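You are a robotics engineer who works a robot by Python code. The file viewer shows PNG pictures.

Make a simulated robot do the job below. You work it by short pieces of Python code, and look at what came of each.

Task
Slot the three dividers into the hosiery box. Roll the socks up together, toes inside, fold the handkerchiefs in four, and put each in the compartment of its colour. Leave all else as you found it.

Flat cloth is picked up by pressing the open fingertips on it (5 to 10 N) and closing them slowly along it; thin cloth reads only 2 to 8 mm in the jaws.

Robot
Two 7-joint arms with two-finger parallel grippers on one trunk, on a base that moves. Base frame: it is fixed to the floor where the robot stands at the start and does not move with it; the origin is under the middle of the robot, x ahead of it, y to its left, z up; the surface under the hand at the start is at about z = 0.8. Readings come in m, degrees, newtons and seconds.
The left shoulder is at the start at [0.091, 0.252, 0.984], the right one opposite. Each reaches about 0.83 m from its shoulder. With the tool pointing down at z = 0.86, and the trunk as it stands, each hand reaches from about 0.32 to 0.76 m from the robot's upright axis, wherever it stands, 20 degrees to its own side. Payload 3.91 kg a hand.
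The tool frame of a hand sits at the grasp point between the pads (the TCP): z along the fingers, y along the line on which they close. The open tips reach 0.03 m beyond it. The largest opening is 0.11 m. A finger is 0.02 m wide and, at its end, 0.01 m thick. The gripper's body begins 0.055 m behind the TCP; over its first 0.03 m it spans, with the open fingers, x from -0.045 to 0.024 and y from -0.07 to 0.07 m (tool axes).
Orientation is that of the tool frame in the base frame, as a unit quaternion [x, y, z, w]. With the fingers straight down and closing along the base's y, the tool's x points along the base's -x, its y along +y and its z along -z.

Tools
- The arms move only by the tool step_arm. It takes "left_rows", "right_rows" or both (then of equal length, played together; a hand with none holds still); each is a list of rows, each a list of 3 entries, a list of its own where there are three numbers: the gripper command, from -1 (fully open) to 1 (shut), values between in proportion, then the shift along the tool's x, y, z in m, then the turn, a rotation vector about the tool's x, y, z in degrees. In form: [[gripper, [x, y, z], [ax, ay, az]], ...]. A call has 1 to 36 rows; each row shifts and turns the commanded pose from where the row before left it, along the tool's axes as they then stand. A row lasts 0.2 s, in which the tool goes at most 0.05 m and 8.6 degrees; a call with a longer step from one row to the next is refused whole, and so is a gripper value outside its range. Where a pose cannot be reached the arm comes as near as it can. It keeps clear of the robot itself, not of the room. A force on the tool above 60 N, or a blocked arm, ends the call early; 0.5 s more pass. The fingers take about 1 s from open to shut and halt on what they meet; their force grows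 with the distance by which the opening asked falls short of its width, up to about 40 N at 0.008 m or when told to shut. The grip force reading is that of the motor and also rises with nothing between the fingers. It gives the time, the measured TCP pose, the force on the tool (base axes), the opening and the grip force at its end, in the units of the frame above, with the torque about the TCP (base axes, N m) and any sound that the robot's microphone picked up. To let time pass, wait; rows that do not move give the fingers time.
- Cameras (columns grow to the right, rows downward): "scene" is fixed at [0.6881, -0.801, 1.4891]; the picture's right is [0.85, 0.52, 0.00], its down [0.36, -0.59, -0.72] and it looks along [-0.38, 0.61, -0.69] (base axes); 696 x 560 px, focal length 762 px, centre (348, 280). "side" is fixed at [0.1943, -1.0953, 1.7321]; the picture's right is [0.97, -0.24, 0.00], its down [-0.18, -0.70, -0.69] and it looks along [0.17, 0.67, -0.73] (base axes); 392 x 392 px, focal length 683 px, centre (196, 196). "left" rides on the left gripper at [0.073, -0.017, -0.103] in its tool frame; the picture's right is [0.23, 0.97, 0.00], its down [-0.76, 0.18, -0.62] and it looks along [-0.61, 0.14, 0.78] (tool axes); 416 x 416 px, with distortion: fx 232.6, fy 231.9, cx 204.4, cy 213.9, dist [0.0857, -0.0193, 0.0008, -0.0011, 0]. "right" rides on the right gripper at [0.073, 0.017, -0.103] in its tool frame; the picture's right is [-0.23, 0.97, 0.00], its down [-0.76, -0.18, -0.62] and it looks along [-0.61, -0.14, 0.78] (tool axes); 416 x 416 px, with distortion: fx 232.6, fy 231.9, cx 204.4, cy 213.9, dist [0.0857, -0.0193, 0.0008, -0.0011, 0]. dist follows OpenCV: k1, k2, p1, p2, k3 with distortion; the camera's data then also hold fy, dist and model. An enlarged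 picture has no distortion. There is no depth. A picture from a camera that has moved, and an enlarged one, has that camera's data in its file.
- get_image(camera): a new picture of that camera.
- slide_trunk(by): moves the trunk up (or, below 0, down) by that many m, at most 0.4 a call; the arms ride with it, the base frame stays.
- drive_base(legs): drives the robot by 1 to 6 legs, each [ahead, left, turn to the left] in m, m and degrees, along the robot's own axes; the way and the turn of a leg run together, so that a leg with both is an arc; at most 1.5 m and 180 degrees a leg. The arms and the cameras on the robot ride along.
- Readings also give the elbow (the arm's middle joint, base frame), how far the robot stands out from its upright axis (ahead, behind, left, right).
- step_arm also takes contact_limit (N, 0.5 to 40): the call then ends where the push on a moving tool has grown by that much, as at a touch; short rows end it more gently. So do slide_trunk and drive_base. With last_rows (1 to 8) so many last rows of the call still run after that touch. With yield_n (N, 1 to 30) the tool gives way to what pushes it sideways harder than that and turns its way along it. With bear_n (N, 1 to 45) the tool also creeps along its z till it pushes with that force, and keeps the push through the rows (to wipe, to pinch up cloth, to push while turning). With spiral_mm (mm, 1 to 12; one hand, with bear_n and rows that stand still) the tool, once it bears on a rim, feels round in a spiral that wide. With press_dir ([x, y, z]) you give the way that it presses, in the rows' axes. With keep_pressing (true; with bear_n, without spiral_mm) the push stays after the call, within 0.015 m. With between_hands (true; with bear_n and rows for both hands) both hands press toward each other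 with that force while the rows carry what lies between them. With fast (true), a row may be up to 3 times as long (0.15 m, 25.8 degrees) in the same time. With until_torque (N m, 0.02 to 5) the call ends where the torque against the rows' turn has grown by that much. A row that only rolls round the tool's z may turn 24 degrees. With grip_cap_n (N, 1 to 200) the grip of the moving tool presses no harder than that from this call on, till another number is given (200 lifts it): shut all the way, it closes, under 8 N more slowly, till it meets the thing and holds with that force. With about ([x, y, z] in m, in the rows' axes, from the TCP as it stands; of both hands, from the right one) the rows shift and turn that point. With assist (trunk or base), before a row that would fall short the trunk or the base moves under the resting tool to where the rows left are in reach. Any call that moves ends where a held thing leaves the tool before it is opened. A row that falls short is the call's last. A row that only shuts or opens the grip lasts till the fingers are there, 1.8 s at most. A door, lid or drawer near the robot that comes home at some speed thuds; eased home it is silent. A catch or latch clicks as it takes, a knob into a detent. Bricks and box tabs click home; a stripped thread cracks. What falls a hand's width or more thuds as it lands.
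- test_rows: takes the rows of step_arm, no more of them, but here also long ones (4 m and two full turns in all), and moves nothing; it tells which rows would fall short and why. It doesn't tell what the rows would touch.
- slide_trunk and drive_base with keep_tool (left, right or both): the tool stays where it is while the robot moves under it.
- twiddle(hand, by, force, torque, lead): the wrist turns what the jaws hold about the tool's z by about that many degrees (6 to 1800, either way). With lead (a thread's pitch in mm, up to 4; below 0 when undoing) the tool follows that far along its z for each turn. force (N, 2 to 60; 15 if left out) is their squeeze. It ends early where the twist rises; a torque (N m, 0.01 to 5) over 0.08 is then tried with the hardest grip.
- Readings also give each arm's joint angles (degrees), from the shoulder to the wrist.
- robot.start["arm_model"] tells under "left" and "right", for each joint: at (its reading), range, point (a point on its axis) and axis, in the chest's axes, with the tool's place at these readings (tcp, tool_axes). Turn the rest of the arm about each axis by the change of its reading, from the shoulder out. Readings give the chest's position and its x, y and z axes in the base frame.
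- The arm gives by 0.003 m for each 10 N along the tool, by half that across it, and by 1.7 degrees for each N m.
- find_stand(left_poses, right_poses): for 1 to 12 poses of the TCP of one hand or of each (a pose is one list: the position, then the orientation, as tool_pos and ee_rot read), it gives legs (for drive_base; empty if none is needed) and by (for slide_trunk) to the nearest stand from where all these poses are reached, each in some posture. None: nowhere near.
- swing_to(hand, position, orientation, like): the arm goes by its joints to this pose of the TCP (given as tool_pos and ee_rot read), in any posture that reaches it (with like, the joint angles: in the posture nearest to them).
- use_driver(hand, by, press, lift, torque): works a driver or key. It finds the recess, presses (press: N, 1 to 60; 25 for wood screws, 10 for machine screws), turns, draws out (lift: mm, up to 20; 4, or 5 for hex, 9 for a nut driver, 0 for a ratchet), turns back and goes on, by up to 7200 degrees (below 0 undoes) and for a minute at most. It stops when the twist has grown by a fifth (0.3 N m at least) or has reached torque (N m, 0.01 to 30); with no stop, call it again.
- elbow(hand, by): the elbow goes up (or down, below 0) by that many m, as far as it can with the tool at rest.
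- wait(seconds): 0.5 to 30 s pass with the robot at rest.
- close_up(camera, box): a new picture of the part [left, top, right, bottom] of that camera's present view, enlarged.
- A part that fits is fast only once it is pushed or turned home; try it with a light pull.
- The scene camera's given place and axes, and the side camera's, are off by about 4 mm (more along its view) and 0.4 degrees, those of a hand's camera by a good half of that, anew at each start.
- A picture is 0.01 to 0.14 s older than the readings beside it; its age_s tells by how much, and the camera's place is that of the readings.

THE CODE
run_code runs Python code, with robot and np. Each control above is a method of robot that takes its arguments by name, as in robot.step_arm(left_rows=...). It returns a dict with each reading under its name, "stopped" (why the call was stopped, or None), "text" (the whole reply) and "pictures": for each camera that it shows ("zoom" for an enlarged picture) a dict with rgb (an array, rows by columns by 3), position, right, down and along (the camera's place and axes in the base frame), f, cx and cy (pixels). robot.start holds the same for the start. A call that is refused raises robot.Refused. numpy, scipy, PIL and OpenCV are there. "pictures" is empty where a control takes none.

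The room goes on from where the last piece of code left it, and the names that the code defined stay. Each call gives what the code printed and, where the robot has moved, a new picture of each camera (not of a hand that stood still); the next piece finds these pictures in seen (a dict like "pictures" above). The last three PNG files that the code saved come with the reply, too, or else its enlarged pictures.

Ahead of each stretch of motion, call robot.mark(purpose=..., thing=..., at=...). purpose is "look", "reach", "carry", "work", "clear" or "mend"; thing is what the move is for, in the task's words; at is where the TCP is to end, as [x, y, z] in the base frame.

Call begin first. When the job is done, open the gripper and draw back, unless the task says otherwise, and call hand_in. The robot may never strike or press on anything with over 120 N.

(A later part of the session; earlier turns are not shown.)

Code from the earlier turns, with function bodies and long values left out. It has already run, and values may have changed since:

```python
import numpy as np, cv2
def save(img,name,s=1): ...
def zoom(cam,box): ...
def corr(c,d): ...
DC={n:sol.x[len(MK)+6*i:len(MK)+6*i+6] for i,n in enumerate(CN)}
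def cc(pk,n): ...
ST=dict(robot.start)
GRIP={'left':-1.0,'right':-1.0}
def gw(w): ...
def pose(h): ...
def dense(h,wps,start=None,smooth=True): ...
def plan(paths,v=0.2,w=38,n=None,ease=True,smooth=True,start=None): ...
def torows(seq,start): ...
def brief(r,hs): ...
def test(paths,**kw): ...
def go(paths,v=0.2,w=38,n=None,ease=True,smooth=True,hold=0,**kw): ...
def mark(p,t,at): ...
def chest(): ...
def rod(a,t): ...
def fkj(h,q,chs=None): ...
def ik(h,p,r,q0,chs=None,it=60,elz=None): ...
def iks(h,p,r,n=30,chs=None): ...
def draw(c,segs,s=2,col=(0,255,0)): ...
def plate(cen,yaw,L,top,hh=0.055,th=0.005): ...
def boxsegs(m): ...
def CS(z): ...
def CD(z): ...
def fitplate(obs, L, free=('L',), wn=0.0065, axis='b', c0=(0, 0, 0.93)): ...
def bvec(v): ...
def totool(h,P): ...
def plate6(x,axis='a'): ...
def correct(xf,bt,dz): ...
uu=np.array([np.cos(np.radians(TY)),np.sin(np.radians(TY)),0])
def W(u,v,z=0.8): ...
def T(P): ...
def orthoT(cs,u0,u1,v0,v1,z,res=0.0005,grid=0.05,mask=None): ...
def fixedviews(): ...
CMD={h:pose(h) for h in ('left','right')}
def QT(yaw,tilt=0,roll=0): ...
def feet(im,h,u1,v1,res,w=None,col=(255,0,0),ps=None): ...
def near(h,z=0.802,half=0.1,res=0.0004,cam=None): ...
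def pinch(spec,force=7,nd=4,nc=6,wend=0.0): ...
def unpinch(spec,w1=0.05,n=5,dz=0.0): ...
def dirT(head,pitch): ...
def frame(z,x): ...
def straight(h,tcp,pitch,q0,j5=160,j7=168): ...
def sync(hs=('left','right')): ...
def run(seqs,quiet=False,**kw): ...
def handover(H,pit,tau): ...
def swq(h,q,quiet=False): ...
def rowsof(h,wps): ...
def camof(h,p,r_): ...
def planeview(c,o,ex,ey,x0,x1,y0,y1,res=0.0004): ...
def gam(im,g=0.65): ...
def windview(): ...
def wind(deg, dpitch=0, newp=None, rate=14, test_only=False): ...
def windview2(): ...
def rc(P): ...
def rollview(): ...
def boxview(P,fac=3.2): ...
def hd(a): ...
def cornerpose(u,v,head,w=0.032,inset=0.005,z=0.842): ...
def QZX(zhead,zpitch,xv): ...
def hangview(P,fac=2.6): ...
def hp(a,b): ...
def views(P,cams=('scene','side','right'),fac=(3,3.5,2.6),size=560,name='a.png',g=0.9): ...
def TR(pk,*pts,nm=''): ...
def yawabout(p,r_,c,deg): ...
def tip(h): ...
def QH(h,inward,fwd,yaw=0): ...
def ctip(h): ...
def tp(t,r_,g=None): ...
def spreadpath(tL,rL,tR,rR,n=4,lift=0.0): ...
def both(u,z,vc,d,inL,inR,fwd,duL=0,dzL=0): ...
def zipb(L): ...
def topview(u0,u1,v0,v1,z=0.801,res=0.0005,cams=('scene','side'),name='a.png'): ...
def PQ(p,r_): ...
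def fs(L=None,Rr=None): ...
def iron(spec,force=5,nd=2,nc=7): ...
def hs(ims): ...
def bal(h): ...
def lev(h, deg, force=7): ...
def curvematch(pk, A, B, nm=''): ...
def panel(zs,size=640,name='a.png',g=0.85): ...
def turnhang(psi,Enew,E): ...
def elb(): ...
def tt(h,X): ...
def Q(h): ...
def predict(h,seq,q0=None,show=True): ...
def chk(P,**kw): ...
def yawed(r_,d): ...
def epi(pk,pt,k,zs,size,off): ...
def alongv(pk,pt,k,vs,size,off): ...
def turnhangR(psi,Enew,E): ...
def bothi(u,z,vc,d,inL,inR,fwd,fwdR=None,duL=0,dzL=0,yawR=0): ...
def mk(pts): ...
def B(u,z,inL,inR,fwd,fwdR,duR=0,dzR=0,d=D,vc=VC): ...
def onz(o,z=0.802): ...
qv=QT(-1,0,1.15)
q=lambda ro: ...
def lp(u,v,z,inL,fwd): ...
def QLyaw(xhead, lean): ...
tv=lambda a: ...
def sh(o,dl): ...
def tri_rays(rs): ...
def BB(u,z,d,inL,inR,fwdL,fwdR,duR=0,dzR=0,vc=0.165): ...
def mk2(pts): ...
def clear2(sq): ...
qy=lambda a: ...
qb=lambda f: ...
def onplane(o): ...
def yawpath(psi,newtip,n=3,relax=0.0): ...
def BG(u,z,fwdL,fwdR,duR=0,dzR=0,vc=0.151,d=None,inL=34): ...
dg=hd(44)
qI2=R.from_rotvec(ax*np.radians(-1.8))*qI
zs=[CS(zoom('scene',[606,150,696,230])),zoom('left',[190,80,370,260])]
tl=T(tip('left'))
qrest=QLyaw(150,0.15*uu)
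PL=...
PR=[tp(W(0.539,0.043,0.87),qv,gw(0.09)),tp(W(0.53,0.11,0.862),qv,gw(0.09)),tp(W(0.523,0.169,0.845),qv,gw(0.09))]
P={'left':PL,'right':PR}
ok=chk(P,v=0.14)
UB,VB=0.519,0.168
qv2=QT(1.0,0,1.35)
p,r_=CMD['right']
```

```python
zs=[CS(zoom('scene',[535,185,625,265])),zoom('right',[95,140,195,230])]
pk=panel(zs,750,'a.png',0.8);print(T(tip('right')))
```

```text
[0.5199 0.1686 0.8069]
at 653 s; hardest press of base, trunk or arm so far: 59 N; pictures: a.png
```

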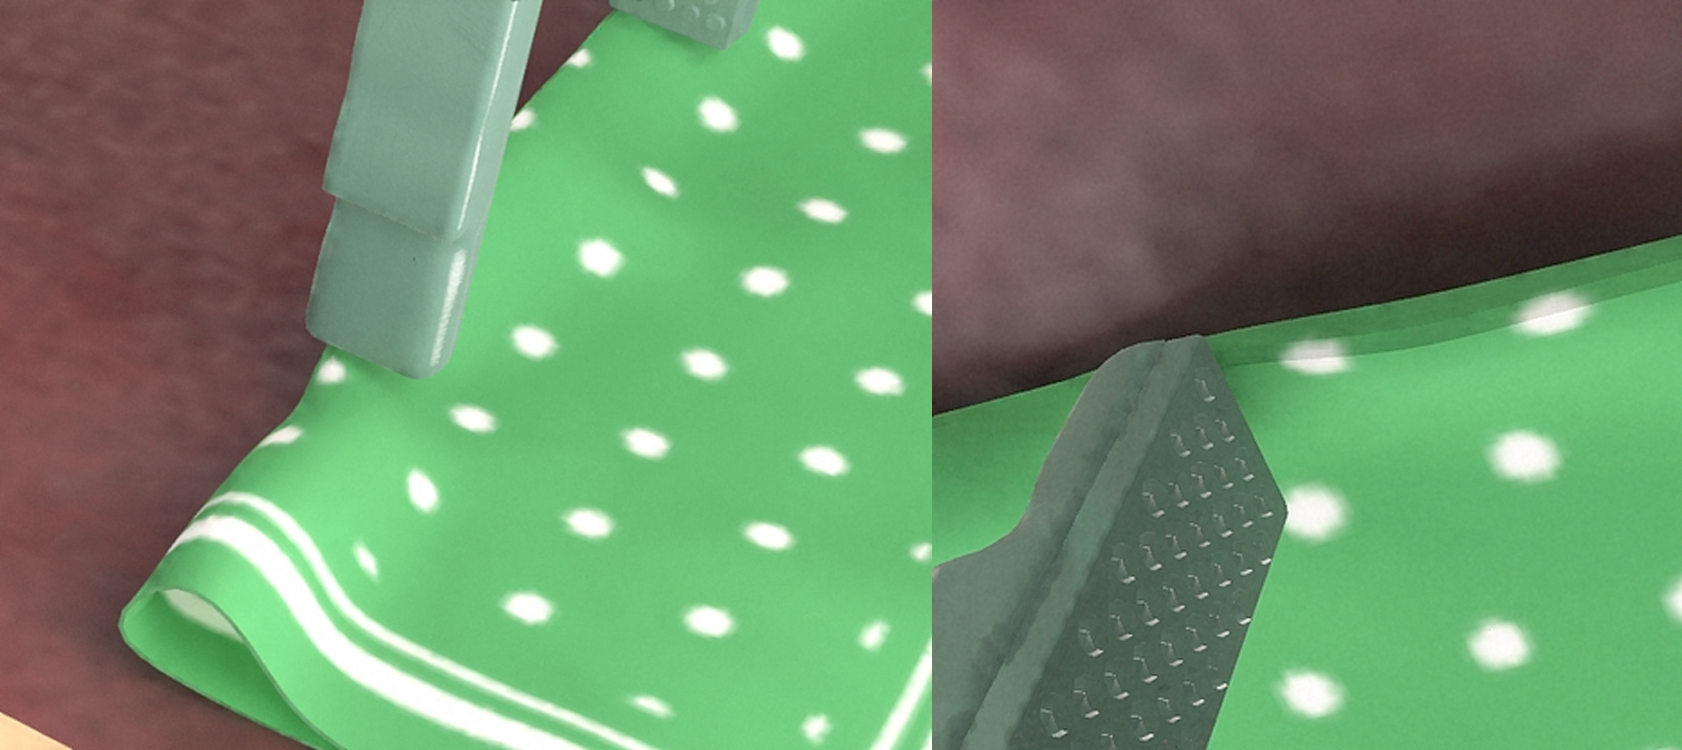

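```python
p,r_=CMD['right']
r=run({'right':[(p-uu*s,r_,GRIP['right']) for s in (0.002,0.004,0.006,0.006,0.006)]},bear_n=6.5)
off=bal('right');print(T(tip('right')))
save(near('right',0.802,0.14,0.0004),'a.png')
```

```text
t=654.7 stopped=None
  right pos [0.5334 0.0886 0.8285] F [-0.2  0.1  0.6] T [-0.06  0.01 -0.01] w 0.0898 gf 0.1 q [102 -11 -94  71  77 -83  83]
  right joints allow a turn about the tool's z of: [90.0, -250.0] | hardest press of base, trunk or arm so far: 59 N | stops so far: 1
right Fz 0.6 load offset along tool y -0.0560 half span 0.0499 told slope of y 1.26 deg cmd 1.35 y heading [-0.01  1.  ]
[0.5142 0.168  0.7985]
at 655 s; hardest press of base, trunk or arm so far: 59 N; pictures: scene, right, side, a.png
```

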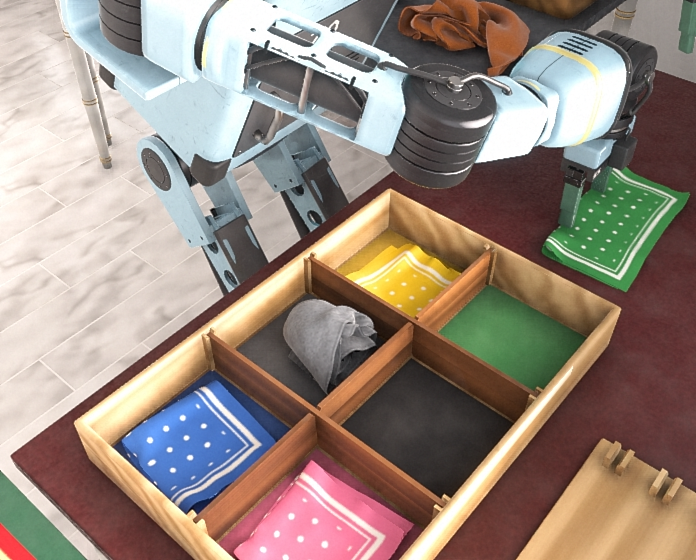

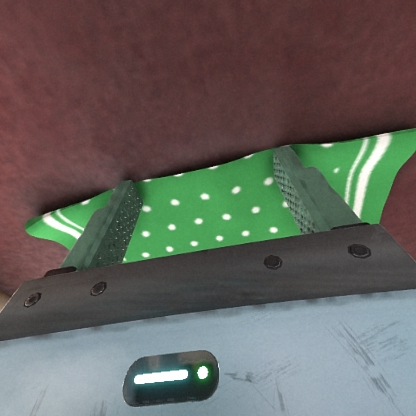

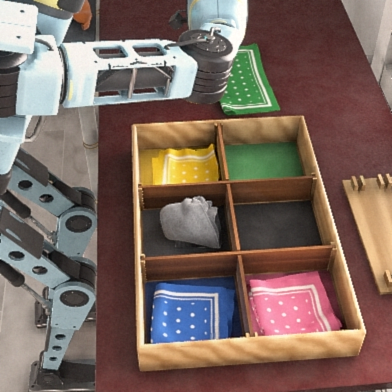

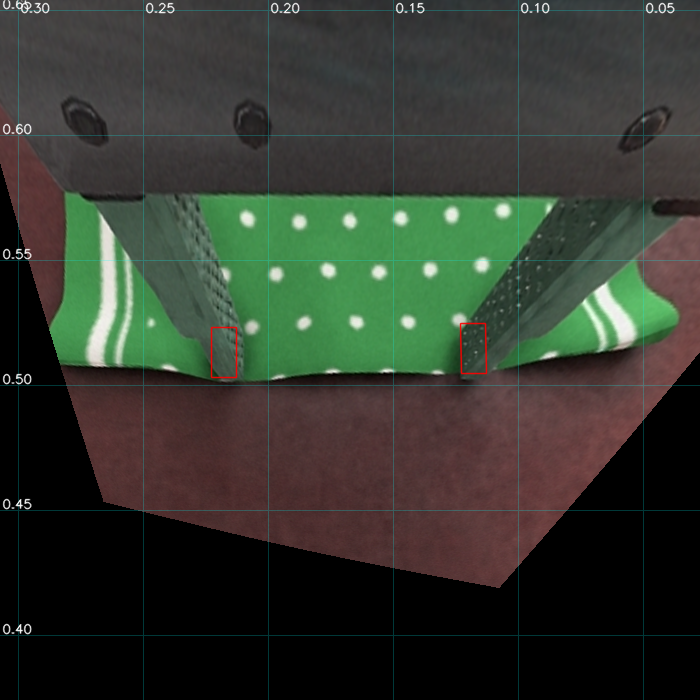

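```python
p,r_=CMD['right']
r=run({'right':[(p,r_,GRIP['right'])]*2},bear_n=6.5)
off=bal('right')
if abs(off)<0.04 and ST['right_force'][2]>4:
    dr=float(np.clip(off*8,-0.3,0.3));qv2=QT(1.0,0,1.35+dr);w_=tp(ctip('right'),qv2)
    S=[(w_[0],qv2,gw(w)) for w in np.linspace(0.09,0.013,13)[1:]]+[(w_[0],qv2,gw(0.013))]
    r=run({'right':S},bear_n=6.5)
pk=views(W(0.56,0.168,0.82),cams=('scene','side','right'),fac=(4,5,1.6),size=600)
```

```text
t=655.3 stopped=None
  right pos [0.5334 0.0888 0.828 ] F [-0.7 -0.4  9.1] T [-0.37  0.02 -0.02] w 0.0898 gf 0.0 q [102 -12 -94  71  77 -83  83]
  right joints allow a turn about the tool's z of: [90.0, -250.0] | hardest press of base, trunk or arm so far: 59 N | stops so far: 1
right Fz 9.1 load offset along tool y -0.0362 half span 0.0499 told slope of y 1.05 deg cmd 1.35 y heading [-0.01  1.  ]
t=660.3 stopped=None
  right pos [0.5335 0.0896 0.828 ] F [0.6 0.5 6.4] T [-0.04 -0.07 -0.01] w 0.0122 gf 1.6 q [102 -12 -94  71  76 -83  83]
  right joints allow a turn about the tool's z of: [90.0, -250.0] | hardest press of base, trunk or arm so far: 59 N | stops so far: 1
at 660 s; hardest press of base, trunk or arm so far: 59 N; pictures: scene, right, side, a.png
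```

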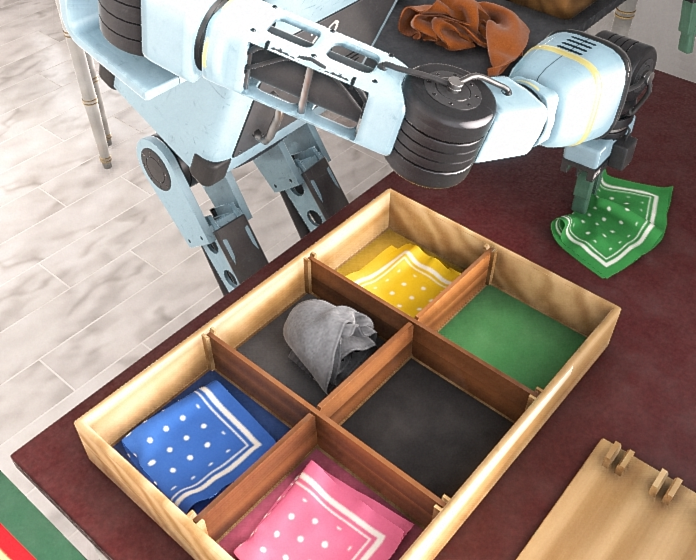

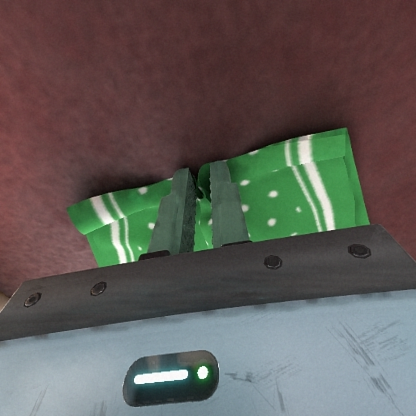

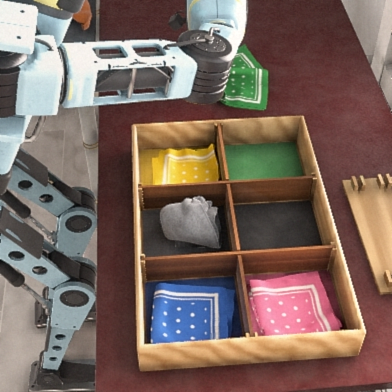

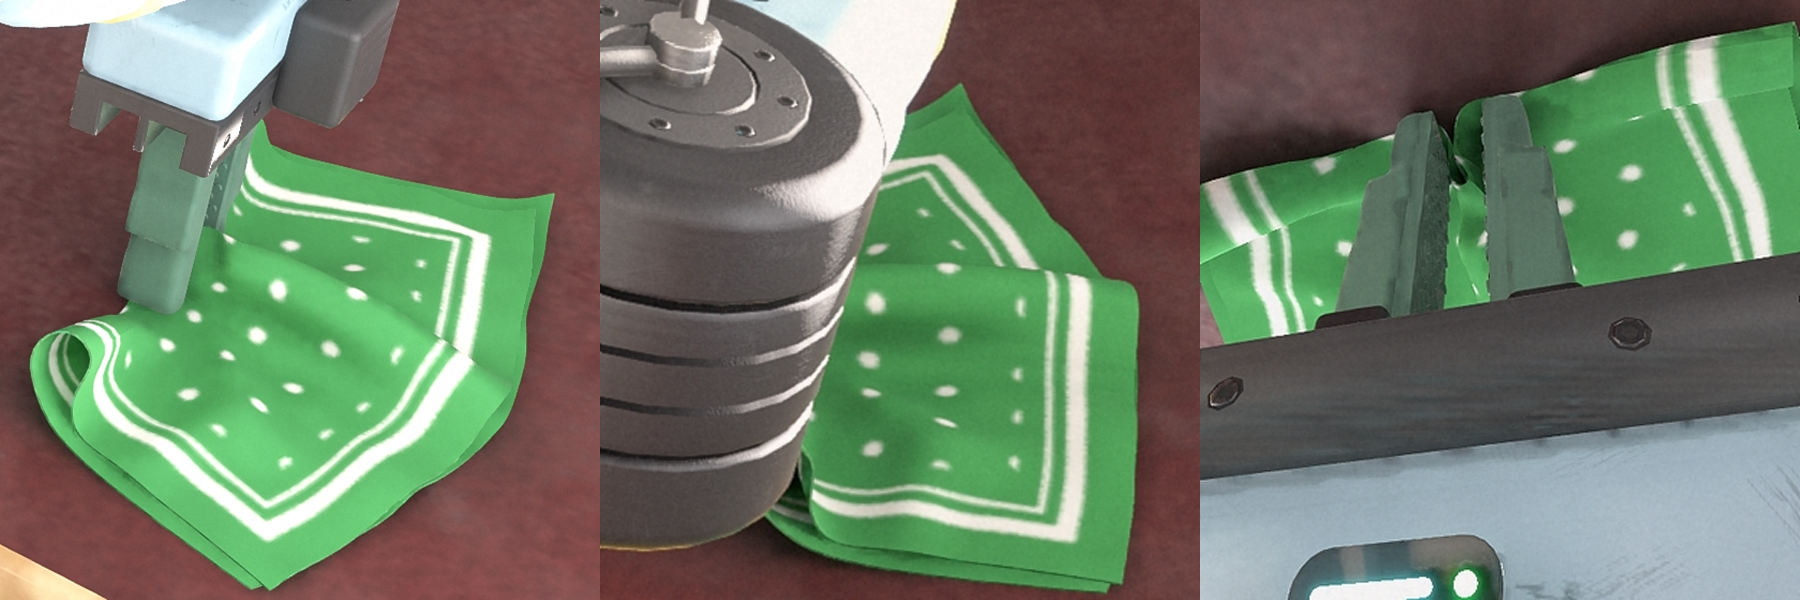

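```python
UB=0.514
Xc=TR(pk,(460,352),(1080,277),nm='crest');TR(pk,(355,293),(948,268),nm='dot');TR(pk,(553,193),(961,84),nm='BL');TR(pk,(270,590),(1122,584),nm='TR')
vr=VB+(T(Xc)[1]-VB)*0.04/(T(Xc)[0]-UB);print(vr)
vr=float(np.clip(vr,VB-0.006,VB+0.006))
mark('work','green handkerchief',W(UB+0.042,vr,0.831))
p0=tp(W(UB,VB,0.801),qv2)
r=run({'right':[(p0[0],qv2,1.0)]*2})
dv=vr-VB
S=[tp(W(UB+a,VB+dv*a/0.042,z),qv2,gw(w)) for a,z,w in [(0,0.803,0.022),(0,0.807,0.044),(0.002,0.81,0.044),(0.011,0.811,0.044),(0.023,0.811,0.044),(0.036,0.81,0.044),(0.042,0.807,0.044)]]
r=run({'right':S})
pk=views(W(0.565,0.168,0.82),cams=('scene','side','right'),fac=(4,5,1.6),size=600)
```

```text
crest [0.6112 0.1709 0.8246] [0.0006, 0.0006]
dot [0.5735 0.1755 0.8263] [0.0, 0.0]
BL [0.5948 0.2921 0.8085] [0.0001, 0.0001]
TR [0.6075 0.0622 0.7999] [0.0, 0.0]
0.16920586235765442
t=661.0 stopped=None
  right pos [0.5335 0.0878 0.8309] F [-0.1  0.1 -0.1] T [-0.02 -0.03  0.  ] w 0.0029 gf 5.8 q [102 -12 -94  71  77 -84  83]
  right joints allow a turn about the tool's z of: [90.0, -250.0] | hardest press of base, trunk or arm so far: 59 N | stops so far: 1
t=662.8 stopped=None
  right pos [0.575  0.0829 0.837 ] F [-0.4  0.2  0. ] T [-0.03 -0.05  0.  ] w 0.0441 gf 0.1 q [102 -14 -92  60  78 -84  74]
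  right joints allow a turn about the tool's z of: [100.0, -240.0] | hardest press of base, trunk or arm so far: 59 N | stops so far: 1
at 663 s; hardest press of base, trunk or arm so far: 59 N; pictures: scene, right, side, a.png
```

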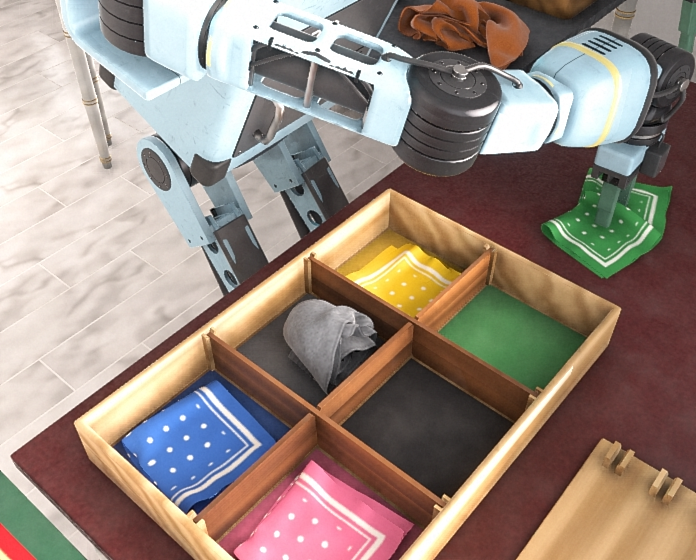

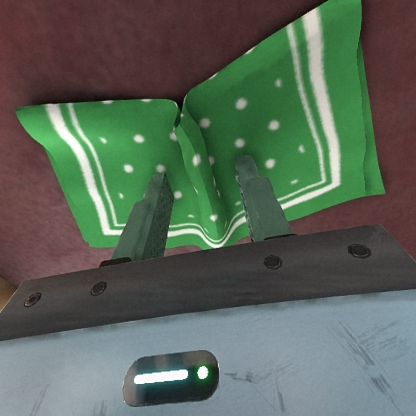

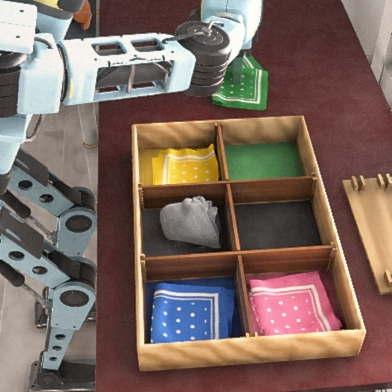

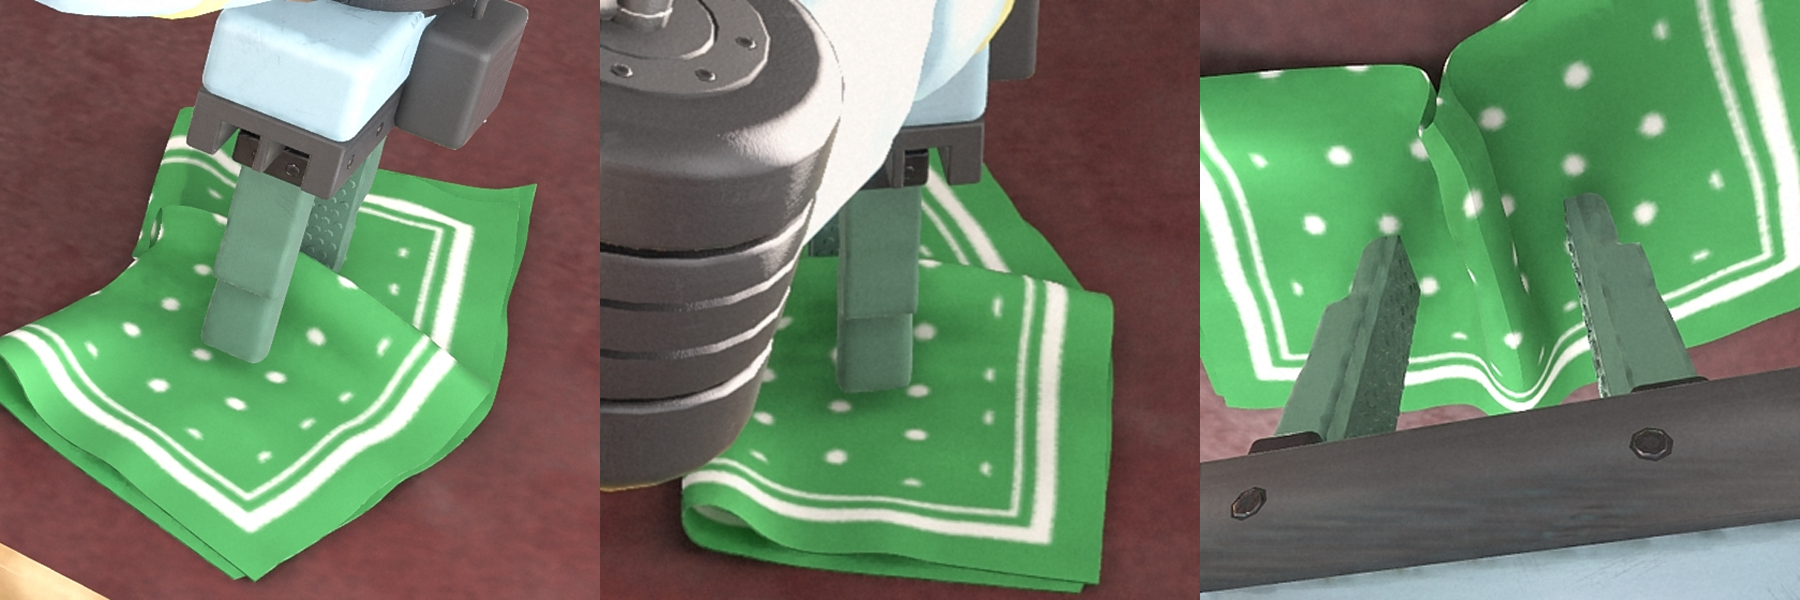

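```python
S=[tp(W(UB+0.042,vr,z),qv2,g) for z,g in [(0.803,gw(0.042)),(0.8015,gw(0.034)),(0.801,gw(0.024)),(0.801,gw(0.012)),(0.801,1.0),(0.801,1.0)]]
r=run({'right':S})
if ST['right_grip_width']>0.0012:
    mark('carry','green handkerchief',W(0.56,-0.16,0.85))
    r=go({'right':[tp(W(UB+0.042,vr-0.004,0.865),qv,1),tp(W(0.558,0.10,0.932),qv,1),tp(W(0.559,0.03,0.928),QT(-1.5,0,1.15),1)]},v=0.09)
pk=views(W(0.56,0.03,0.87),cams=('scene','side','right'),fac=(3.5,4.5,1.3),size=600)
c=robot.get_image(camera='right')['pictures']['right']
a=orthoT(c,0.46,0.68,-0.25,0.05,0.8046,0.0004,grid=0.025);b=orthoT(c,0.46,0.68,-0.25,0.05,0.864,0.0004,grid=0.025)
save(hs([a,b]),'b.png')
```

```text
t=664.7 stopped=None
  right pos [0.5749 0.083  0.8311] F [-0.1  0.3  0.1] T [-0.06 -0.01  0.  ] w 0.0025 gf 39.9 q [102 -14 -92  60  77 -83  74]
  right joints allow a turn about the tool's z of: [100.0, -240.0] | hardest press of base, trunk or arm so far: 59 N | stops so far: 1
t=668.3 stopped=None
  right pos [ 0.5565 -0.0549  0.9583] F [-0.2  0.2 -0.2] T [-0.03 -0.02  0.01] w 0.0025 gf 40.4 q [112  12 -83  92  86 -95  81]
  right joints allow a turn about the tool's z of: [90.0, -250.0] | hardest press of base, trunk or arm so far: 59 N | stops so far: 1
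at 669 s; hardest press of base, trunk or arm so far: 59 N; pictures: scene, right, side, a.png, b.png
```

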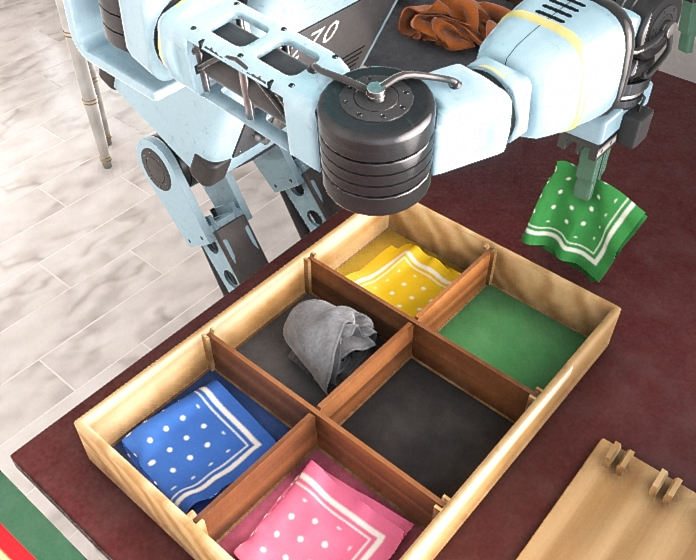

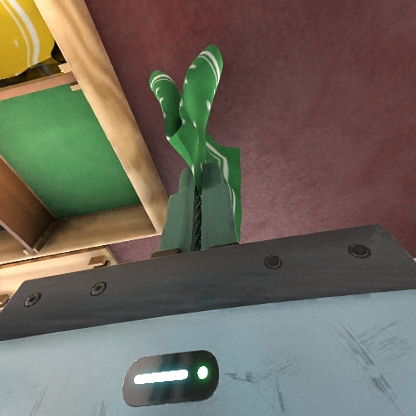

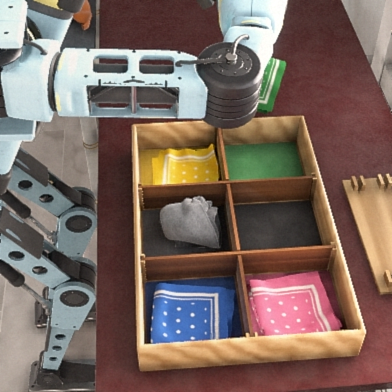

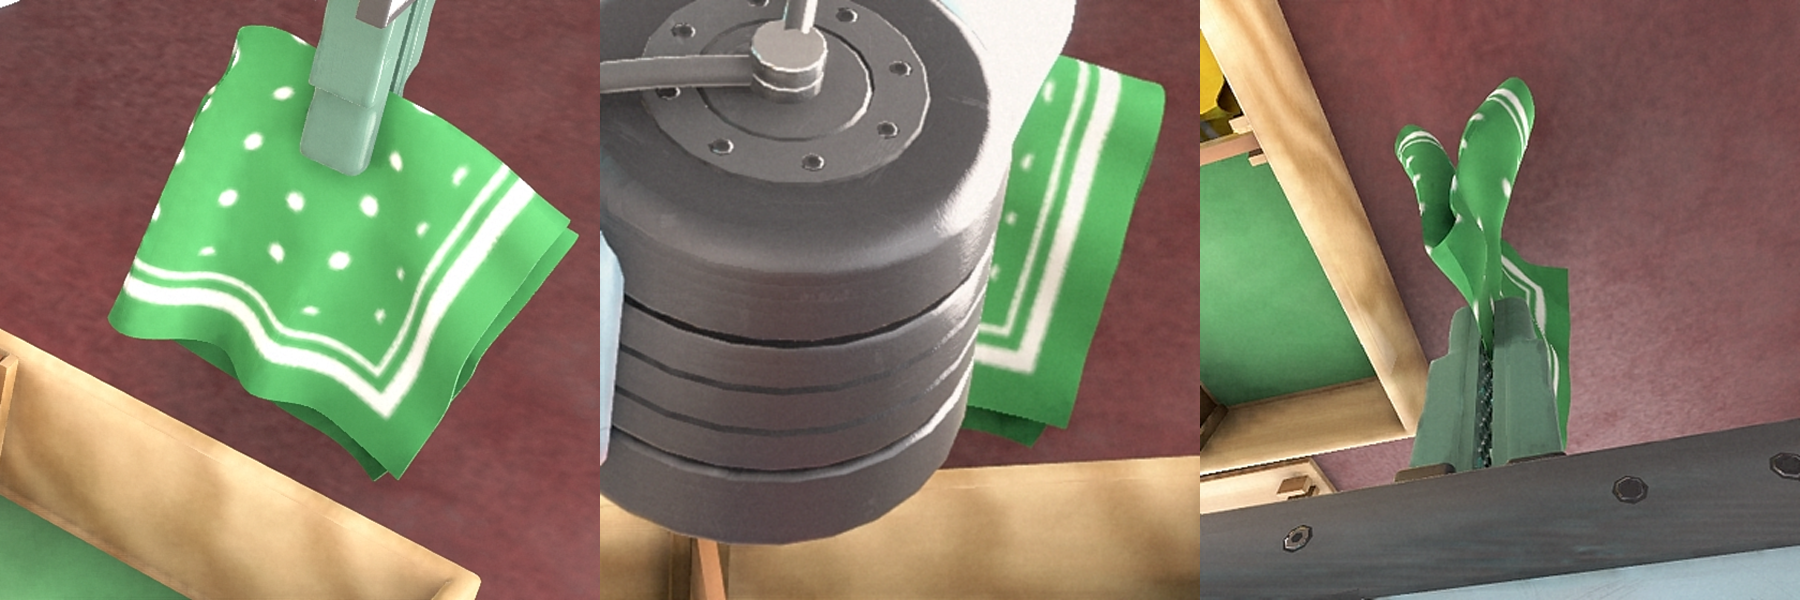

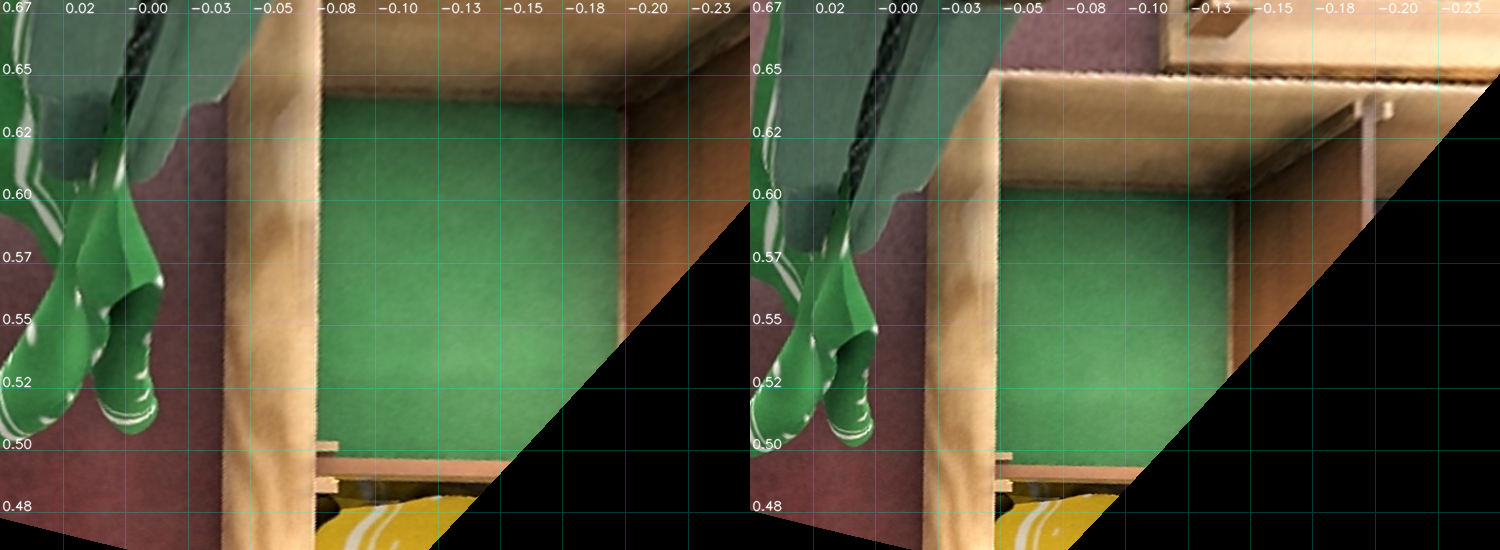

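```python
print(T(tip('right')), T(ctip('right')))
pts=[(-0.005,0.924,1.15),(-0.04,0.914,1.15),(-0.075,0.892,3),(-0.10,0.855,5),(-0.124,0.828,7),(-0.144,0.82,8),(-0.159,0.818,8)]
P={'right':[tp(W(0.558,v,z),QT(-1.5,0,ro),1) for v,z,ro in pts]}
print(chk(P,v=0.07))
```

```text
[0.5585 0.0295 0.9283] [0.559 0.03  0.928]
right min elbow z 1.063 end elbow [ 0.388 -0.446  1.064] end q [ 99.  45. -85. 107.  79. -79.  63.] max err 0.0001 min|j6| 79
every row is in reach
True
at 669 s; hardest press of base, trunk or arm so far: 59 N; pictures: scene, side
```

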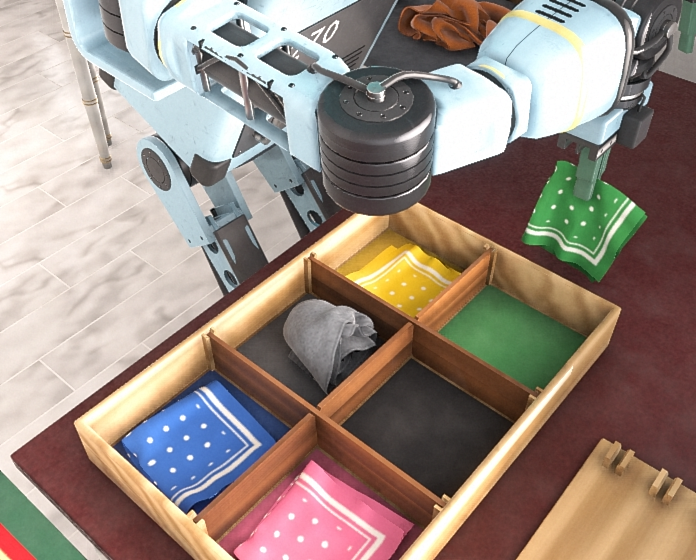

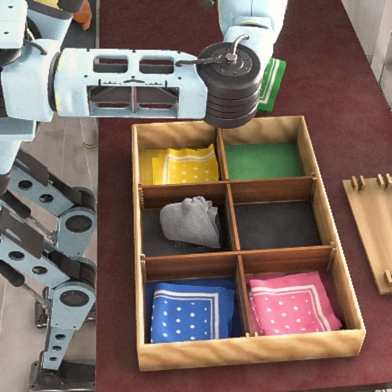

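```python
mark('carry','green handkerchief',P['right'][-1][0])
r=go(P,v=0.07)
print(r['stopped'],T(tip('right')),ST['right_force'])
pk=views(W(0.567,-0.124,0.82))
```

```text
t=673.4 stopped=None
  right pos [ 0.5265 -0.2451  0.8475] F [0.2 0.5 0.7] T [-0.07  0.01  0.  ] w 0.0025 gf 40.2 q [ 98  45 -85 107  79 -79  63]
  right joints allow a turn about the tool's z of: [110.0, -230.0] | hardest press of base, trunk or arm so far: 59 N | stops so far: 1
None [ 0.5575 -0.1595  0.8178] [0.2, 0.5, 0.7]
at 673 s; hardest press of base, trunk or arm so far: 59 N; pictures: scene, right, side, a.png
```

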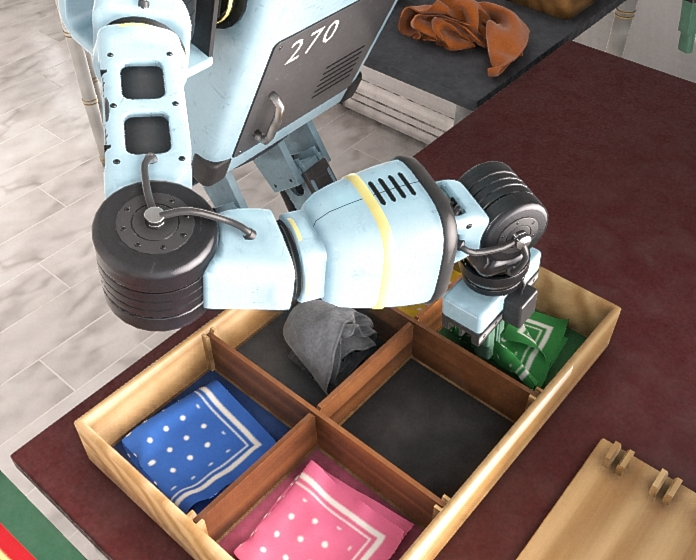

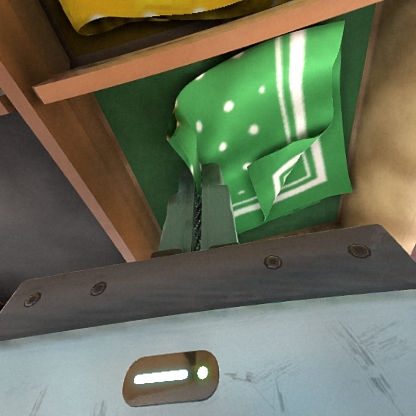

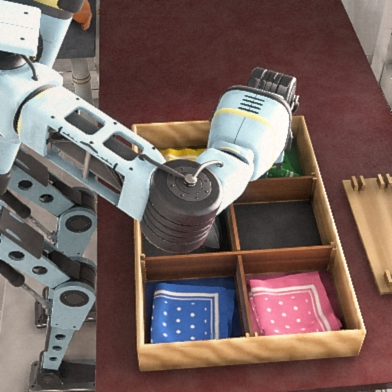

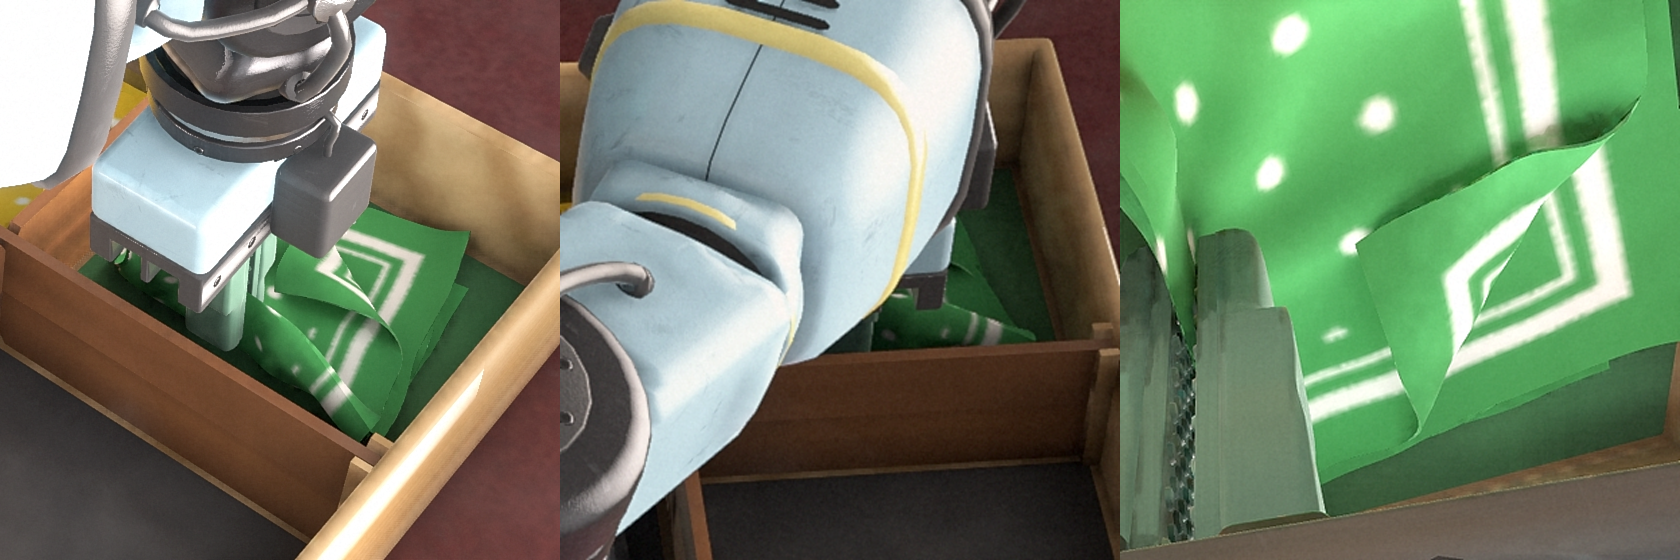

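```python
z1=CS(zoom('scene',[470,290,610,402]))
z2=zoom('right',[150,0,400,250])
pk=panel([z1,z2],size=900,name='a.png')
```

```text
at 673 s; hardest press of base, trunk or arm so far: 59 N; pictures: none, as the robot has not moved
```

```python
pk=panel([z1,z2],size=800,name='a.png')
```

```text
at 673 s; hardest press of base, trunk or arm so far: 59 N; pictures: a.png
```

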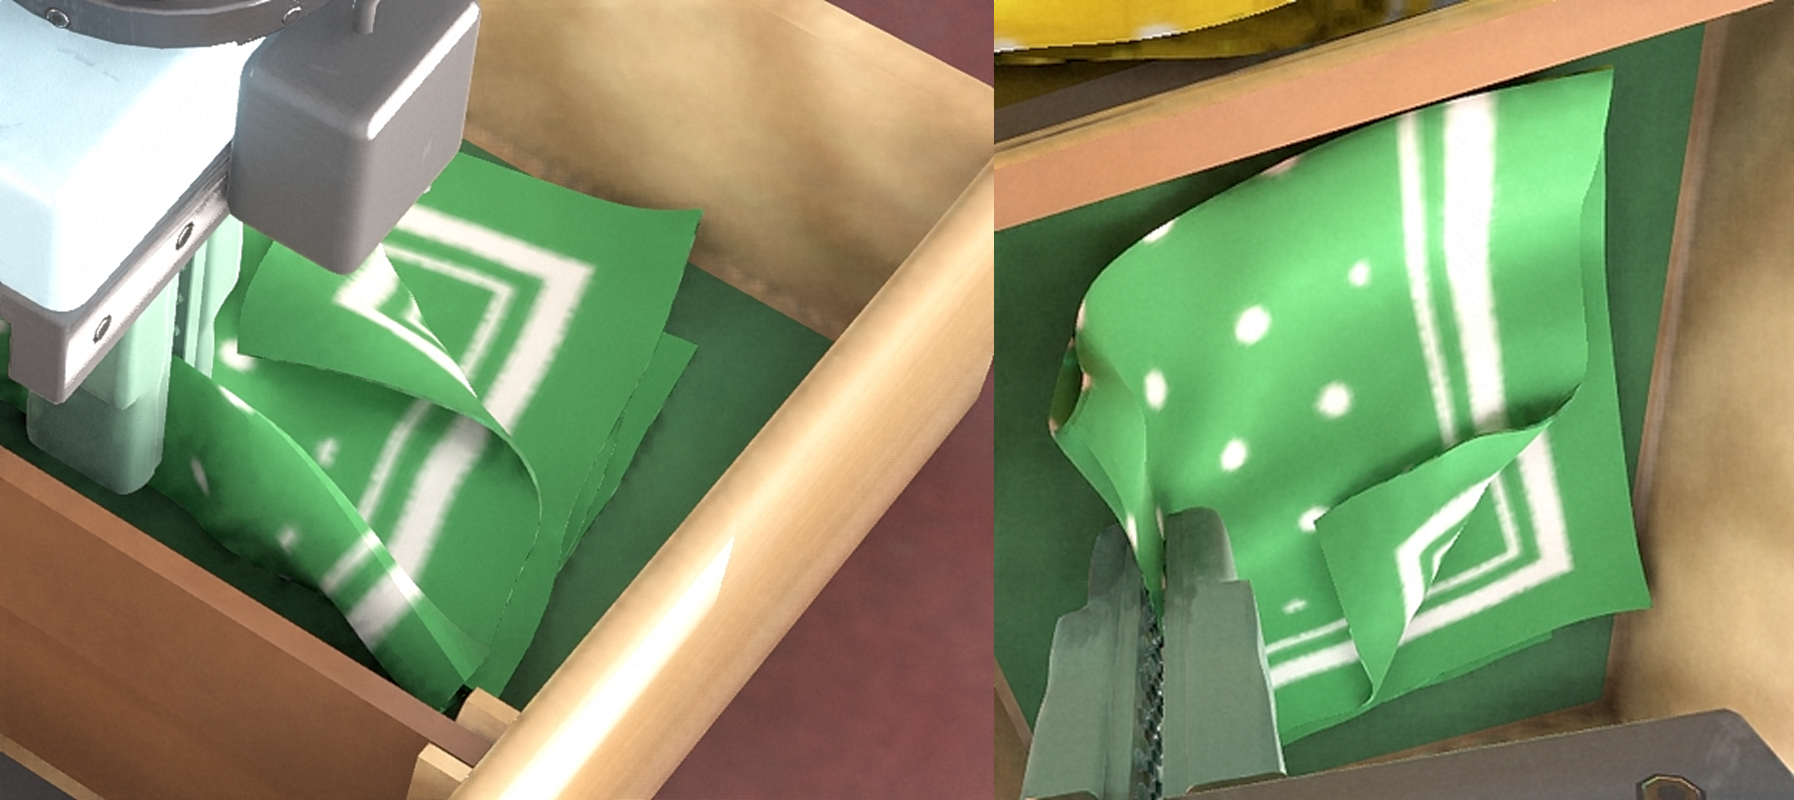

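```python
A=TR(pk,(238,353),(1316,519),nm='flap tip')
B=TR(pk,(335,300),(1397,549),nm='flap white corner')
C=TR(pk,(702,210),(1650,608),nm='2nd layer corner')
D=TR(pk,(594,269),(1574,569),nm='2nd white corner')
E=TR(pk,(540,500),(1372,700),nm='roll +u end')
F_=TR(pk,(232,354),(1310,519),nm='dot')
for p in [(1545,425),(1585,380),(1612,68),(1085,290),(1050,428)]:
    print(p,[onz(pk(*p),z)[:2] for z in (0.81,0.82,0.83)])
print(onz(pk(490,700),0.808),onz(pk(697,347),0.807))
```

```text
flap tip [ 0.5639 -0.1272  0.812 ] [0.0035, 0.0035]
flap white corner [ 0.5725 -0.1128  0.8182] [0.0038, 0.0038]
2nd layer corner [ 0.6094 -0.0537  0.8157] [0.0037, 0.0037]
2nd white corner [ 0.599  -0.068   0.8064] [0.0032, 0.0032]
roll +u end [ 0.6179 -0.1206  0.8102] [0.0028, 0.0028]
dot [ 0.5634 -0.1284  0.8124] [0.0036, 0.0036]
(1545, 425) [array([ 0.557 , -0.0821]), array([ 0.5517, -0.0876]), array([ 0.5464, -0.0931])]
(1585, 380) [array([ 0.5502, -0.0746]), array([ 0.5454, -0.0806]), array([ 0.5406, -0.0866])]
(1612, 68) [array([ 0.5018, -0.0741]), array([ 0.5004, -0.0801]), array([ 0.4991, -0.0862])]
(1085, 290) [array([ 0.5088, -0.1614]), array([ 0.507 , -0.1613]), array([ 0.5051, -0.1611])]
(1050, 428) [array([ 0.5286, -0.1748]), array([ 0.5253, -0.1737]), array([ 0.5221, -0.1726])]
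[ 0.6322 -0.1561  0.808 ] [ 0.621  -0.0686  0.807 ]
at 673 s; hardest press of base, trunk or arm so far: 59 N; pictures: none, as the robot has not moved
```

```python
pts=[(-0.148,0.843,7),(-0.128,0.871,6),(-0.108,0.891,5)]
P={'right':[tp(W(0.558,v,z),QT(-1.5,0,ro),1) for v,z,ro in pts]}
if chk(P,v=0.07):
    mark('mend','green handkerchief',P['right'][-1][0])
    r=go(P,v=0.07)
    pk=views(W(0.567,-0.10,0.84),fac=(4,3.5,2.0))
```

```text
right min elbow z 1.066 end elbow [ 0.425 -0.405  1.095] end q [106.  36. -83. 107.  84. -89.  72.] max err 0.0001 min|j6| 80
every row is in reach
t=675.5 stopped=None
  right pos [ 0.5337 -0.1929  0.9205] F [ 0.   0.3 -0.3] T [-0.05  0.    0.01] w 0.0025 gf 40.2 q [106  37 -83 108  84 -89  72]
  right joints allow a turn about the tool's z of: [100.0, -240.0] | hardest press of base, trunk or arm so far: 59 N | stops so far: 1
Traceback (most recent call last):
  File "code322", line 6, in <module>
    pk=views(W(0.567,-0.10,0.84),fac=(4,3.5,2.0))
  File "code94", line 6, in views
    z=zat(cam,base,P,f);z={'scene':CS,'side':CD}.get(cam,lambda x:x)(z)
                          ~~~~~~~~~~~~~~~~~~~~~~~~~~~~~~~~~~~~~~~~~~^^^
  File "code20", line 2, in CS
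    def CS(z): return C(z,'scene')
                      ~^^^^^^^^^^^
TypeError: 'numpy.ndarray' object is not callable
at 676 s; hardest press of base, trunk or arm so far: 59 N; pictures: scene, right, side, 1264_zoom.png
```

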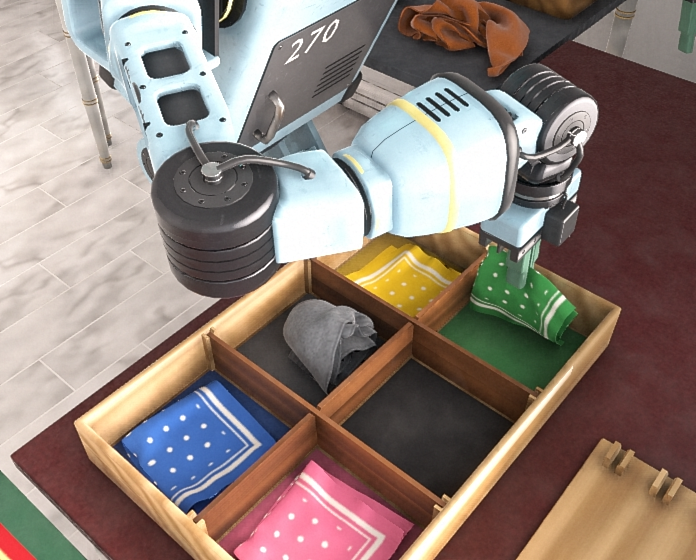

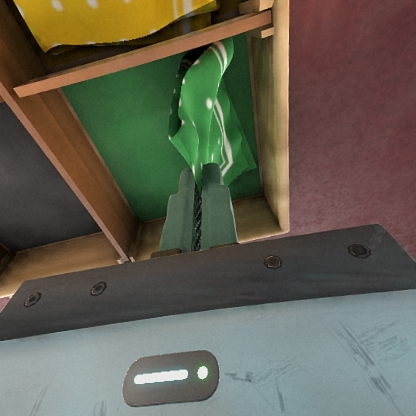

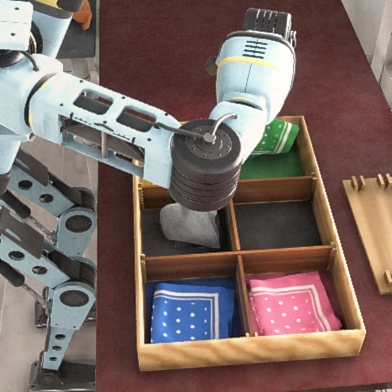

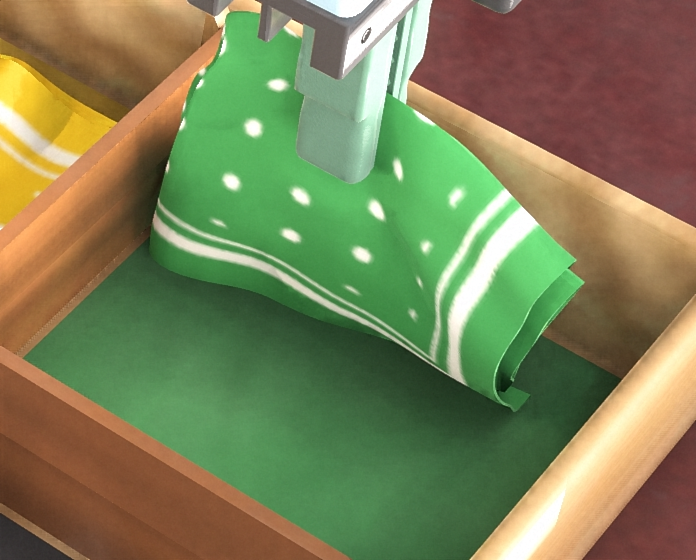

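```python
def C(c,n): return corr(c,DC[n])
za=zoom('right',[140,20,320,200]); zb=zoom('left',[0,0,416,416])
pk=panel([za,zb],size=800,name='a.png')
```

```text
at 676 s; hardest press of base, trunk or arm so far: 59 N; pictures: a.png
```

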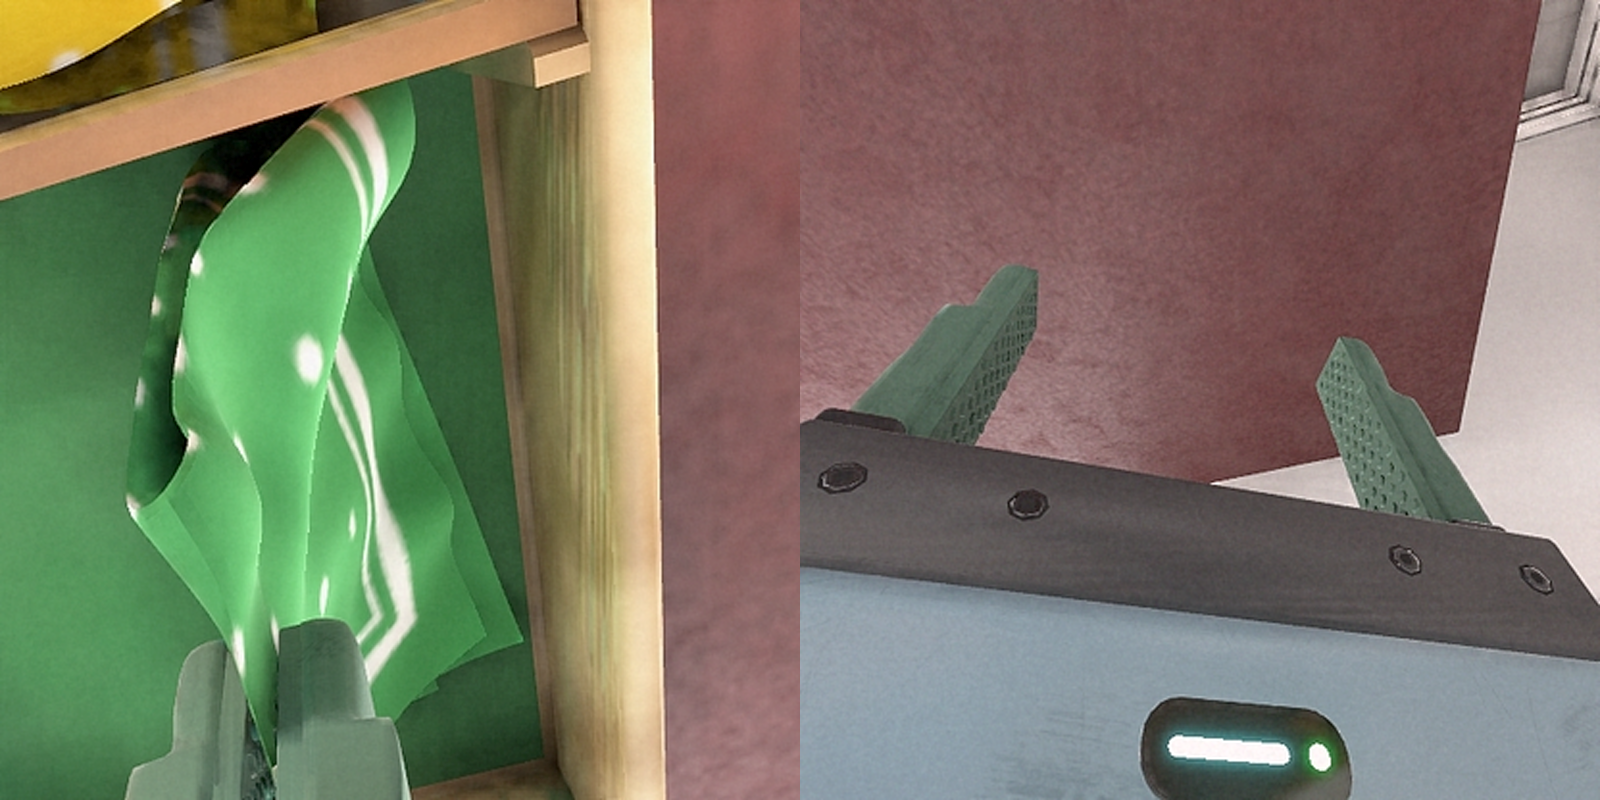

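```python
pts=[(-0.128,0.870,6),(-0.147,0.843,7),(-0.159,0.818,8)]
P={'right':[tp(W(0.5595,v,z),QT(-1.5,0,ro),1) for v,z,ro in pts]}
if chk(P,v=0.06):
    mark('carry','green handkerchief',P['right'][-1][0])
    r=go(P,v=0.06)
    pk=views(W(0.567,-0.124,0.82),fac=(4,3.5,1.8))
```

```text
right min elbow z 1.065 end elbow [ 0.388 -0.445  1.065] end q [ 99.  45. -85. 107.  79. -79.  63.] max err 0.0002 min|j6| 79
every row is in reach
t=677.9 stopped=None
  right pos [ 0.528  -0.2461  0.8479] F [0.3 0.1 1.4] T [-0.08 -0.03  0.  ] w 0.0025 gf 40.0 q [ 99  45 -86 107  79 -78  63]
  right joints allow a turn about the tool's z of: [110.0, -230.0] | hardest press of base, trunk or arm so far: 59 N | stops so far: 1
at 678 s; hardest press of base, trunk or arm so far: 59 N; pictures: scene, right, side, a.png
```

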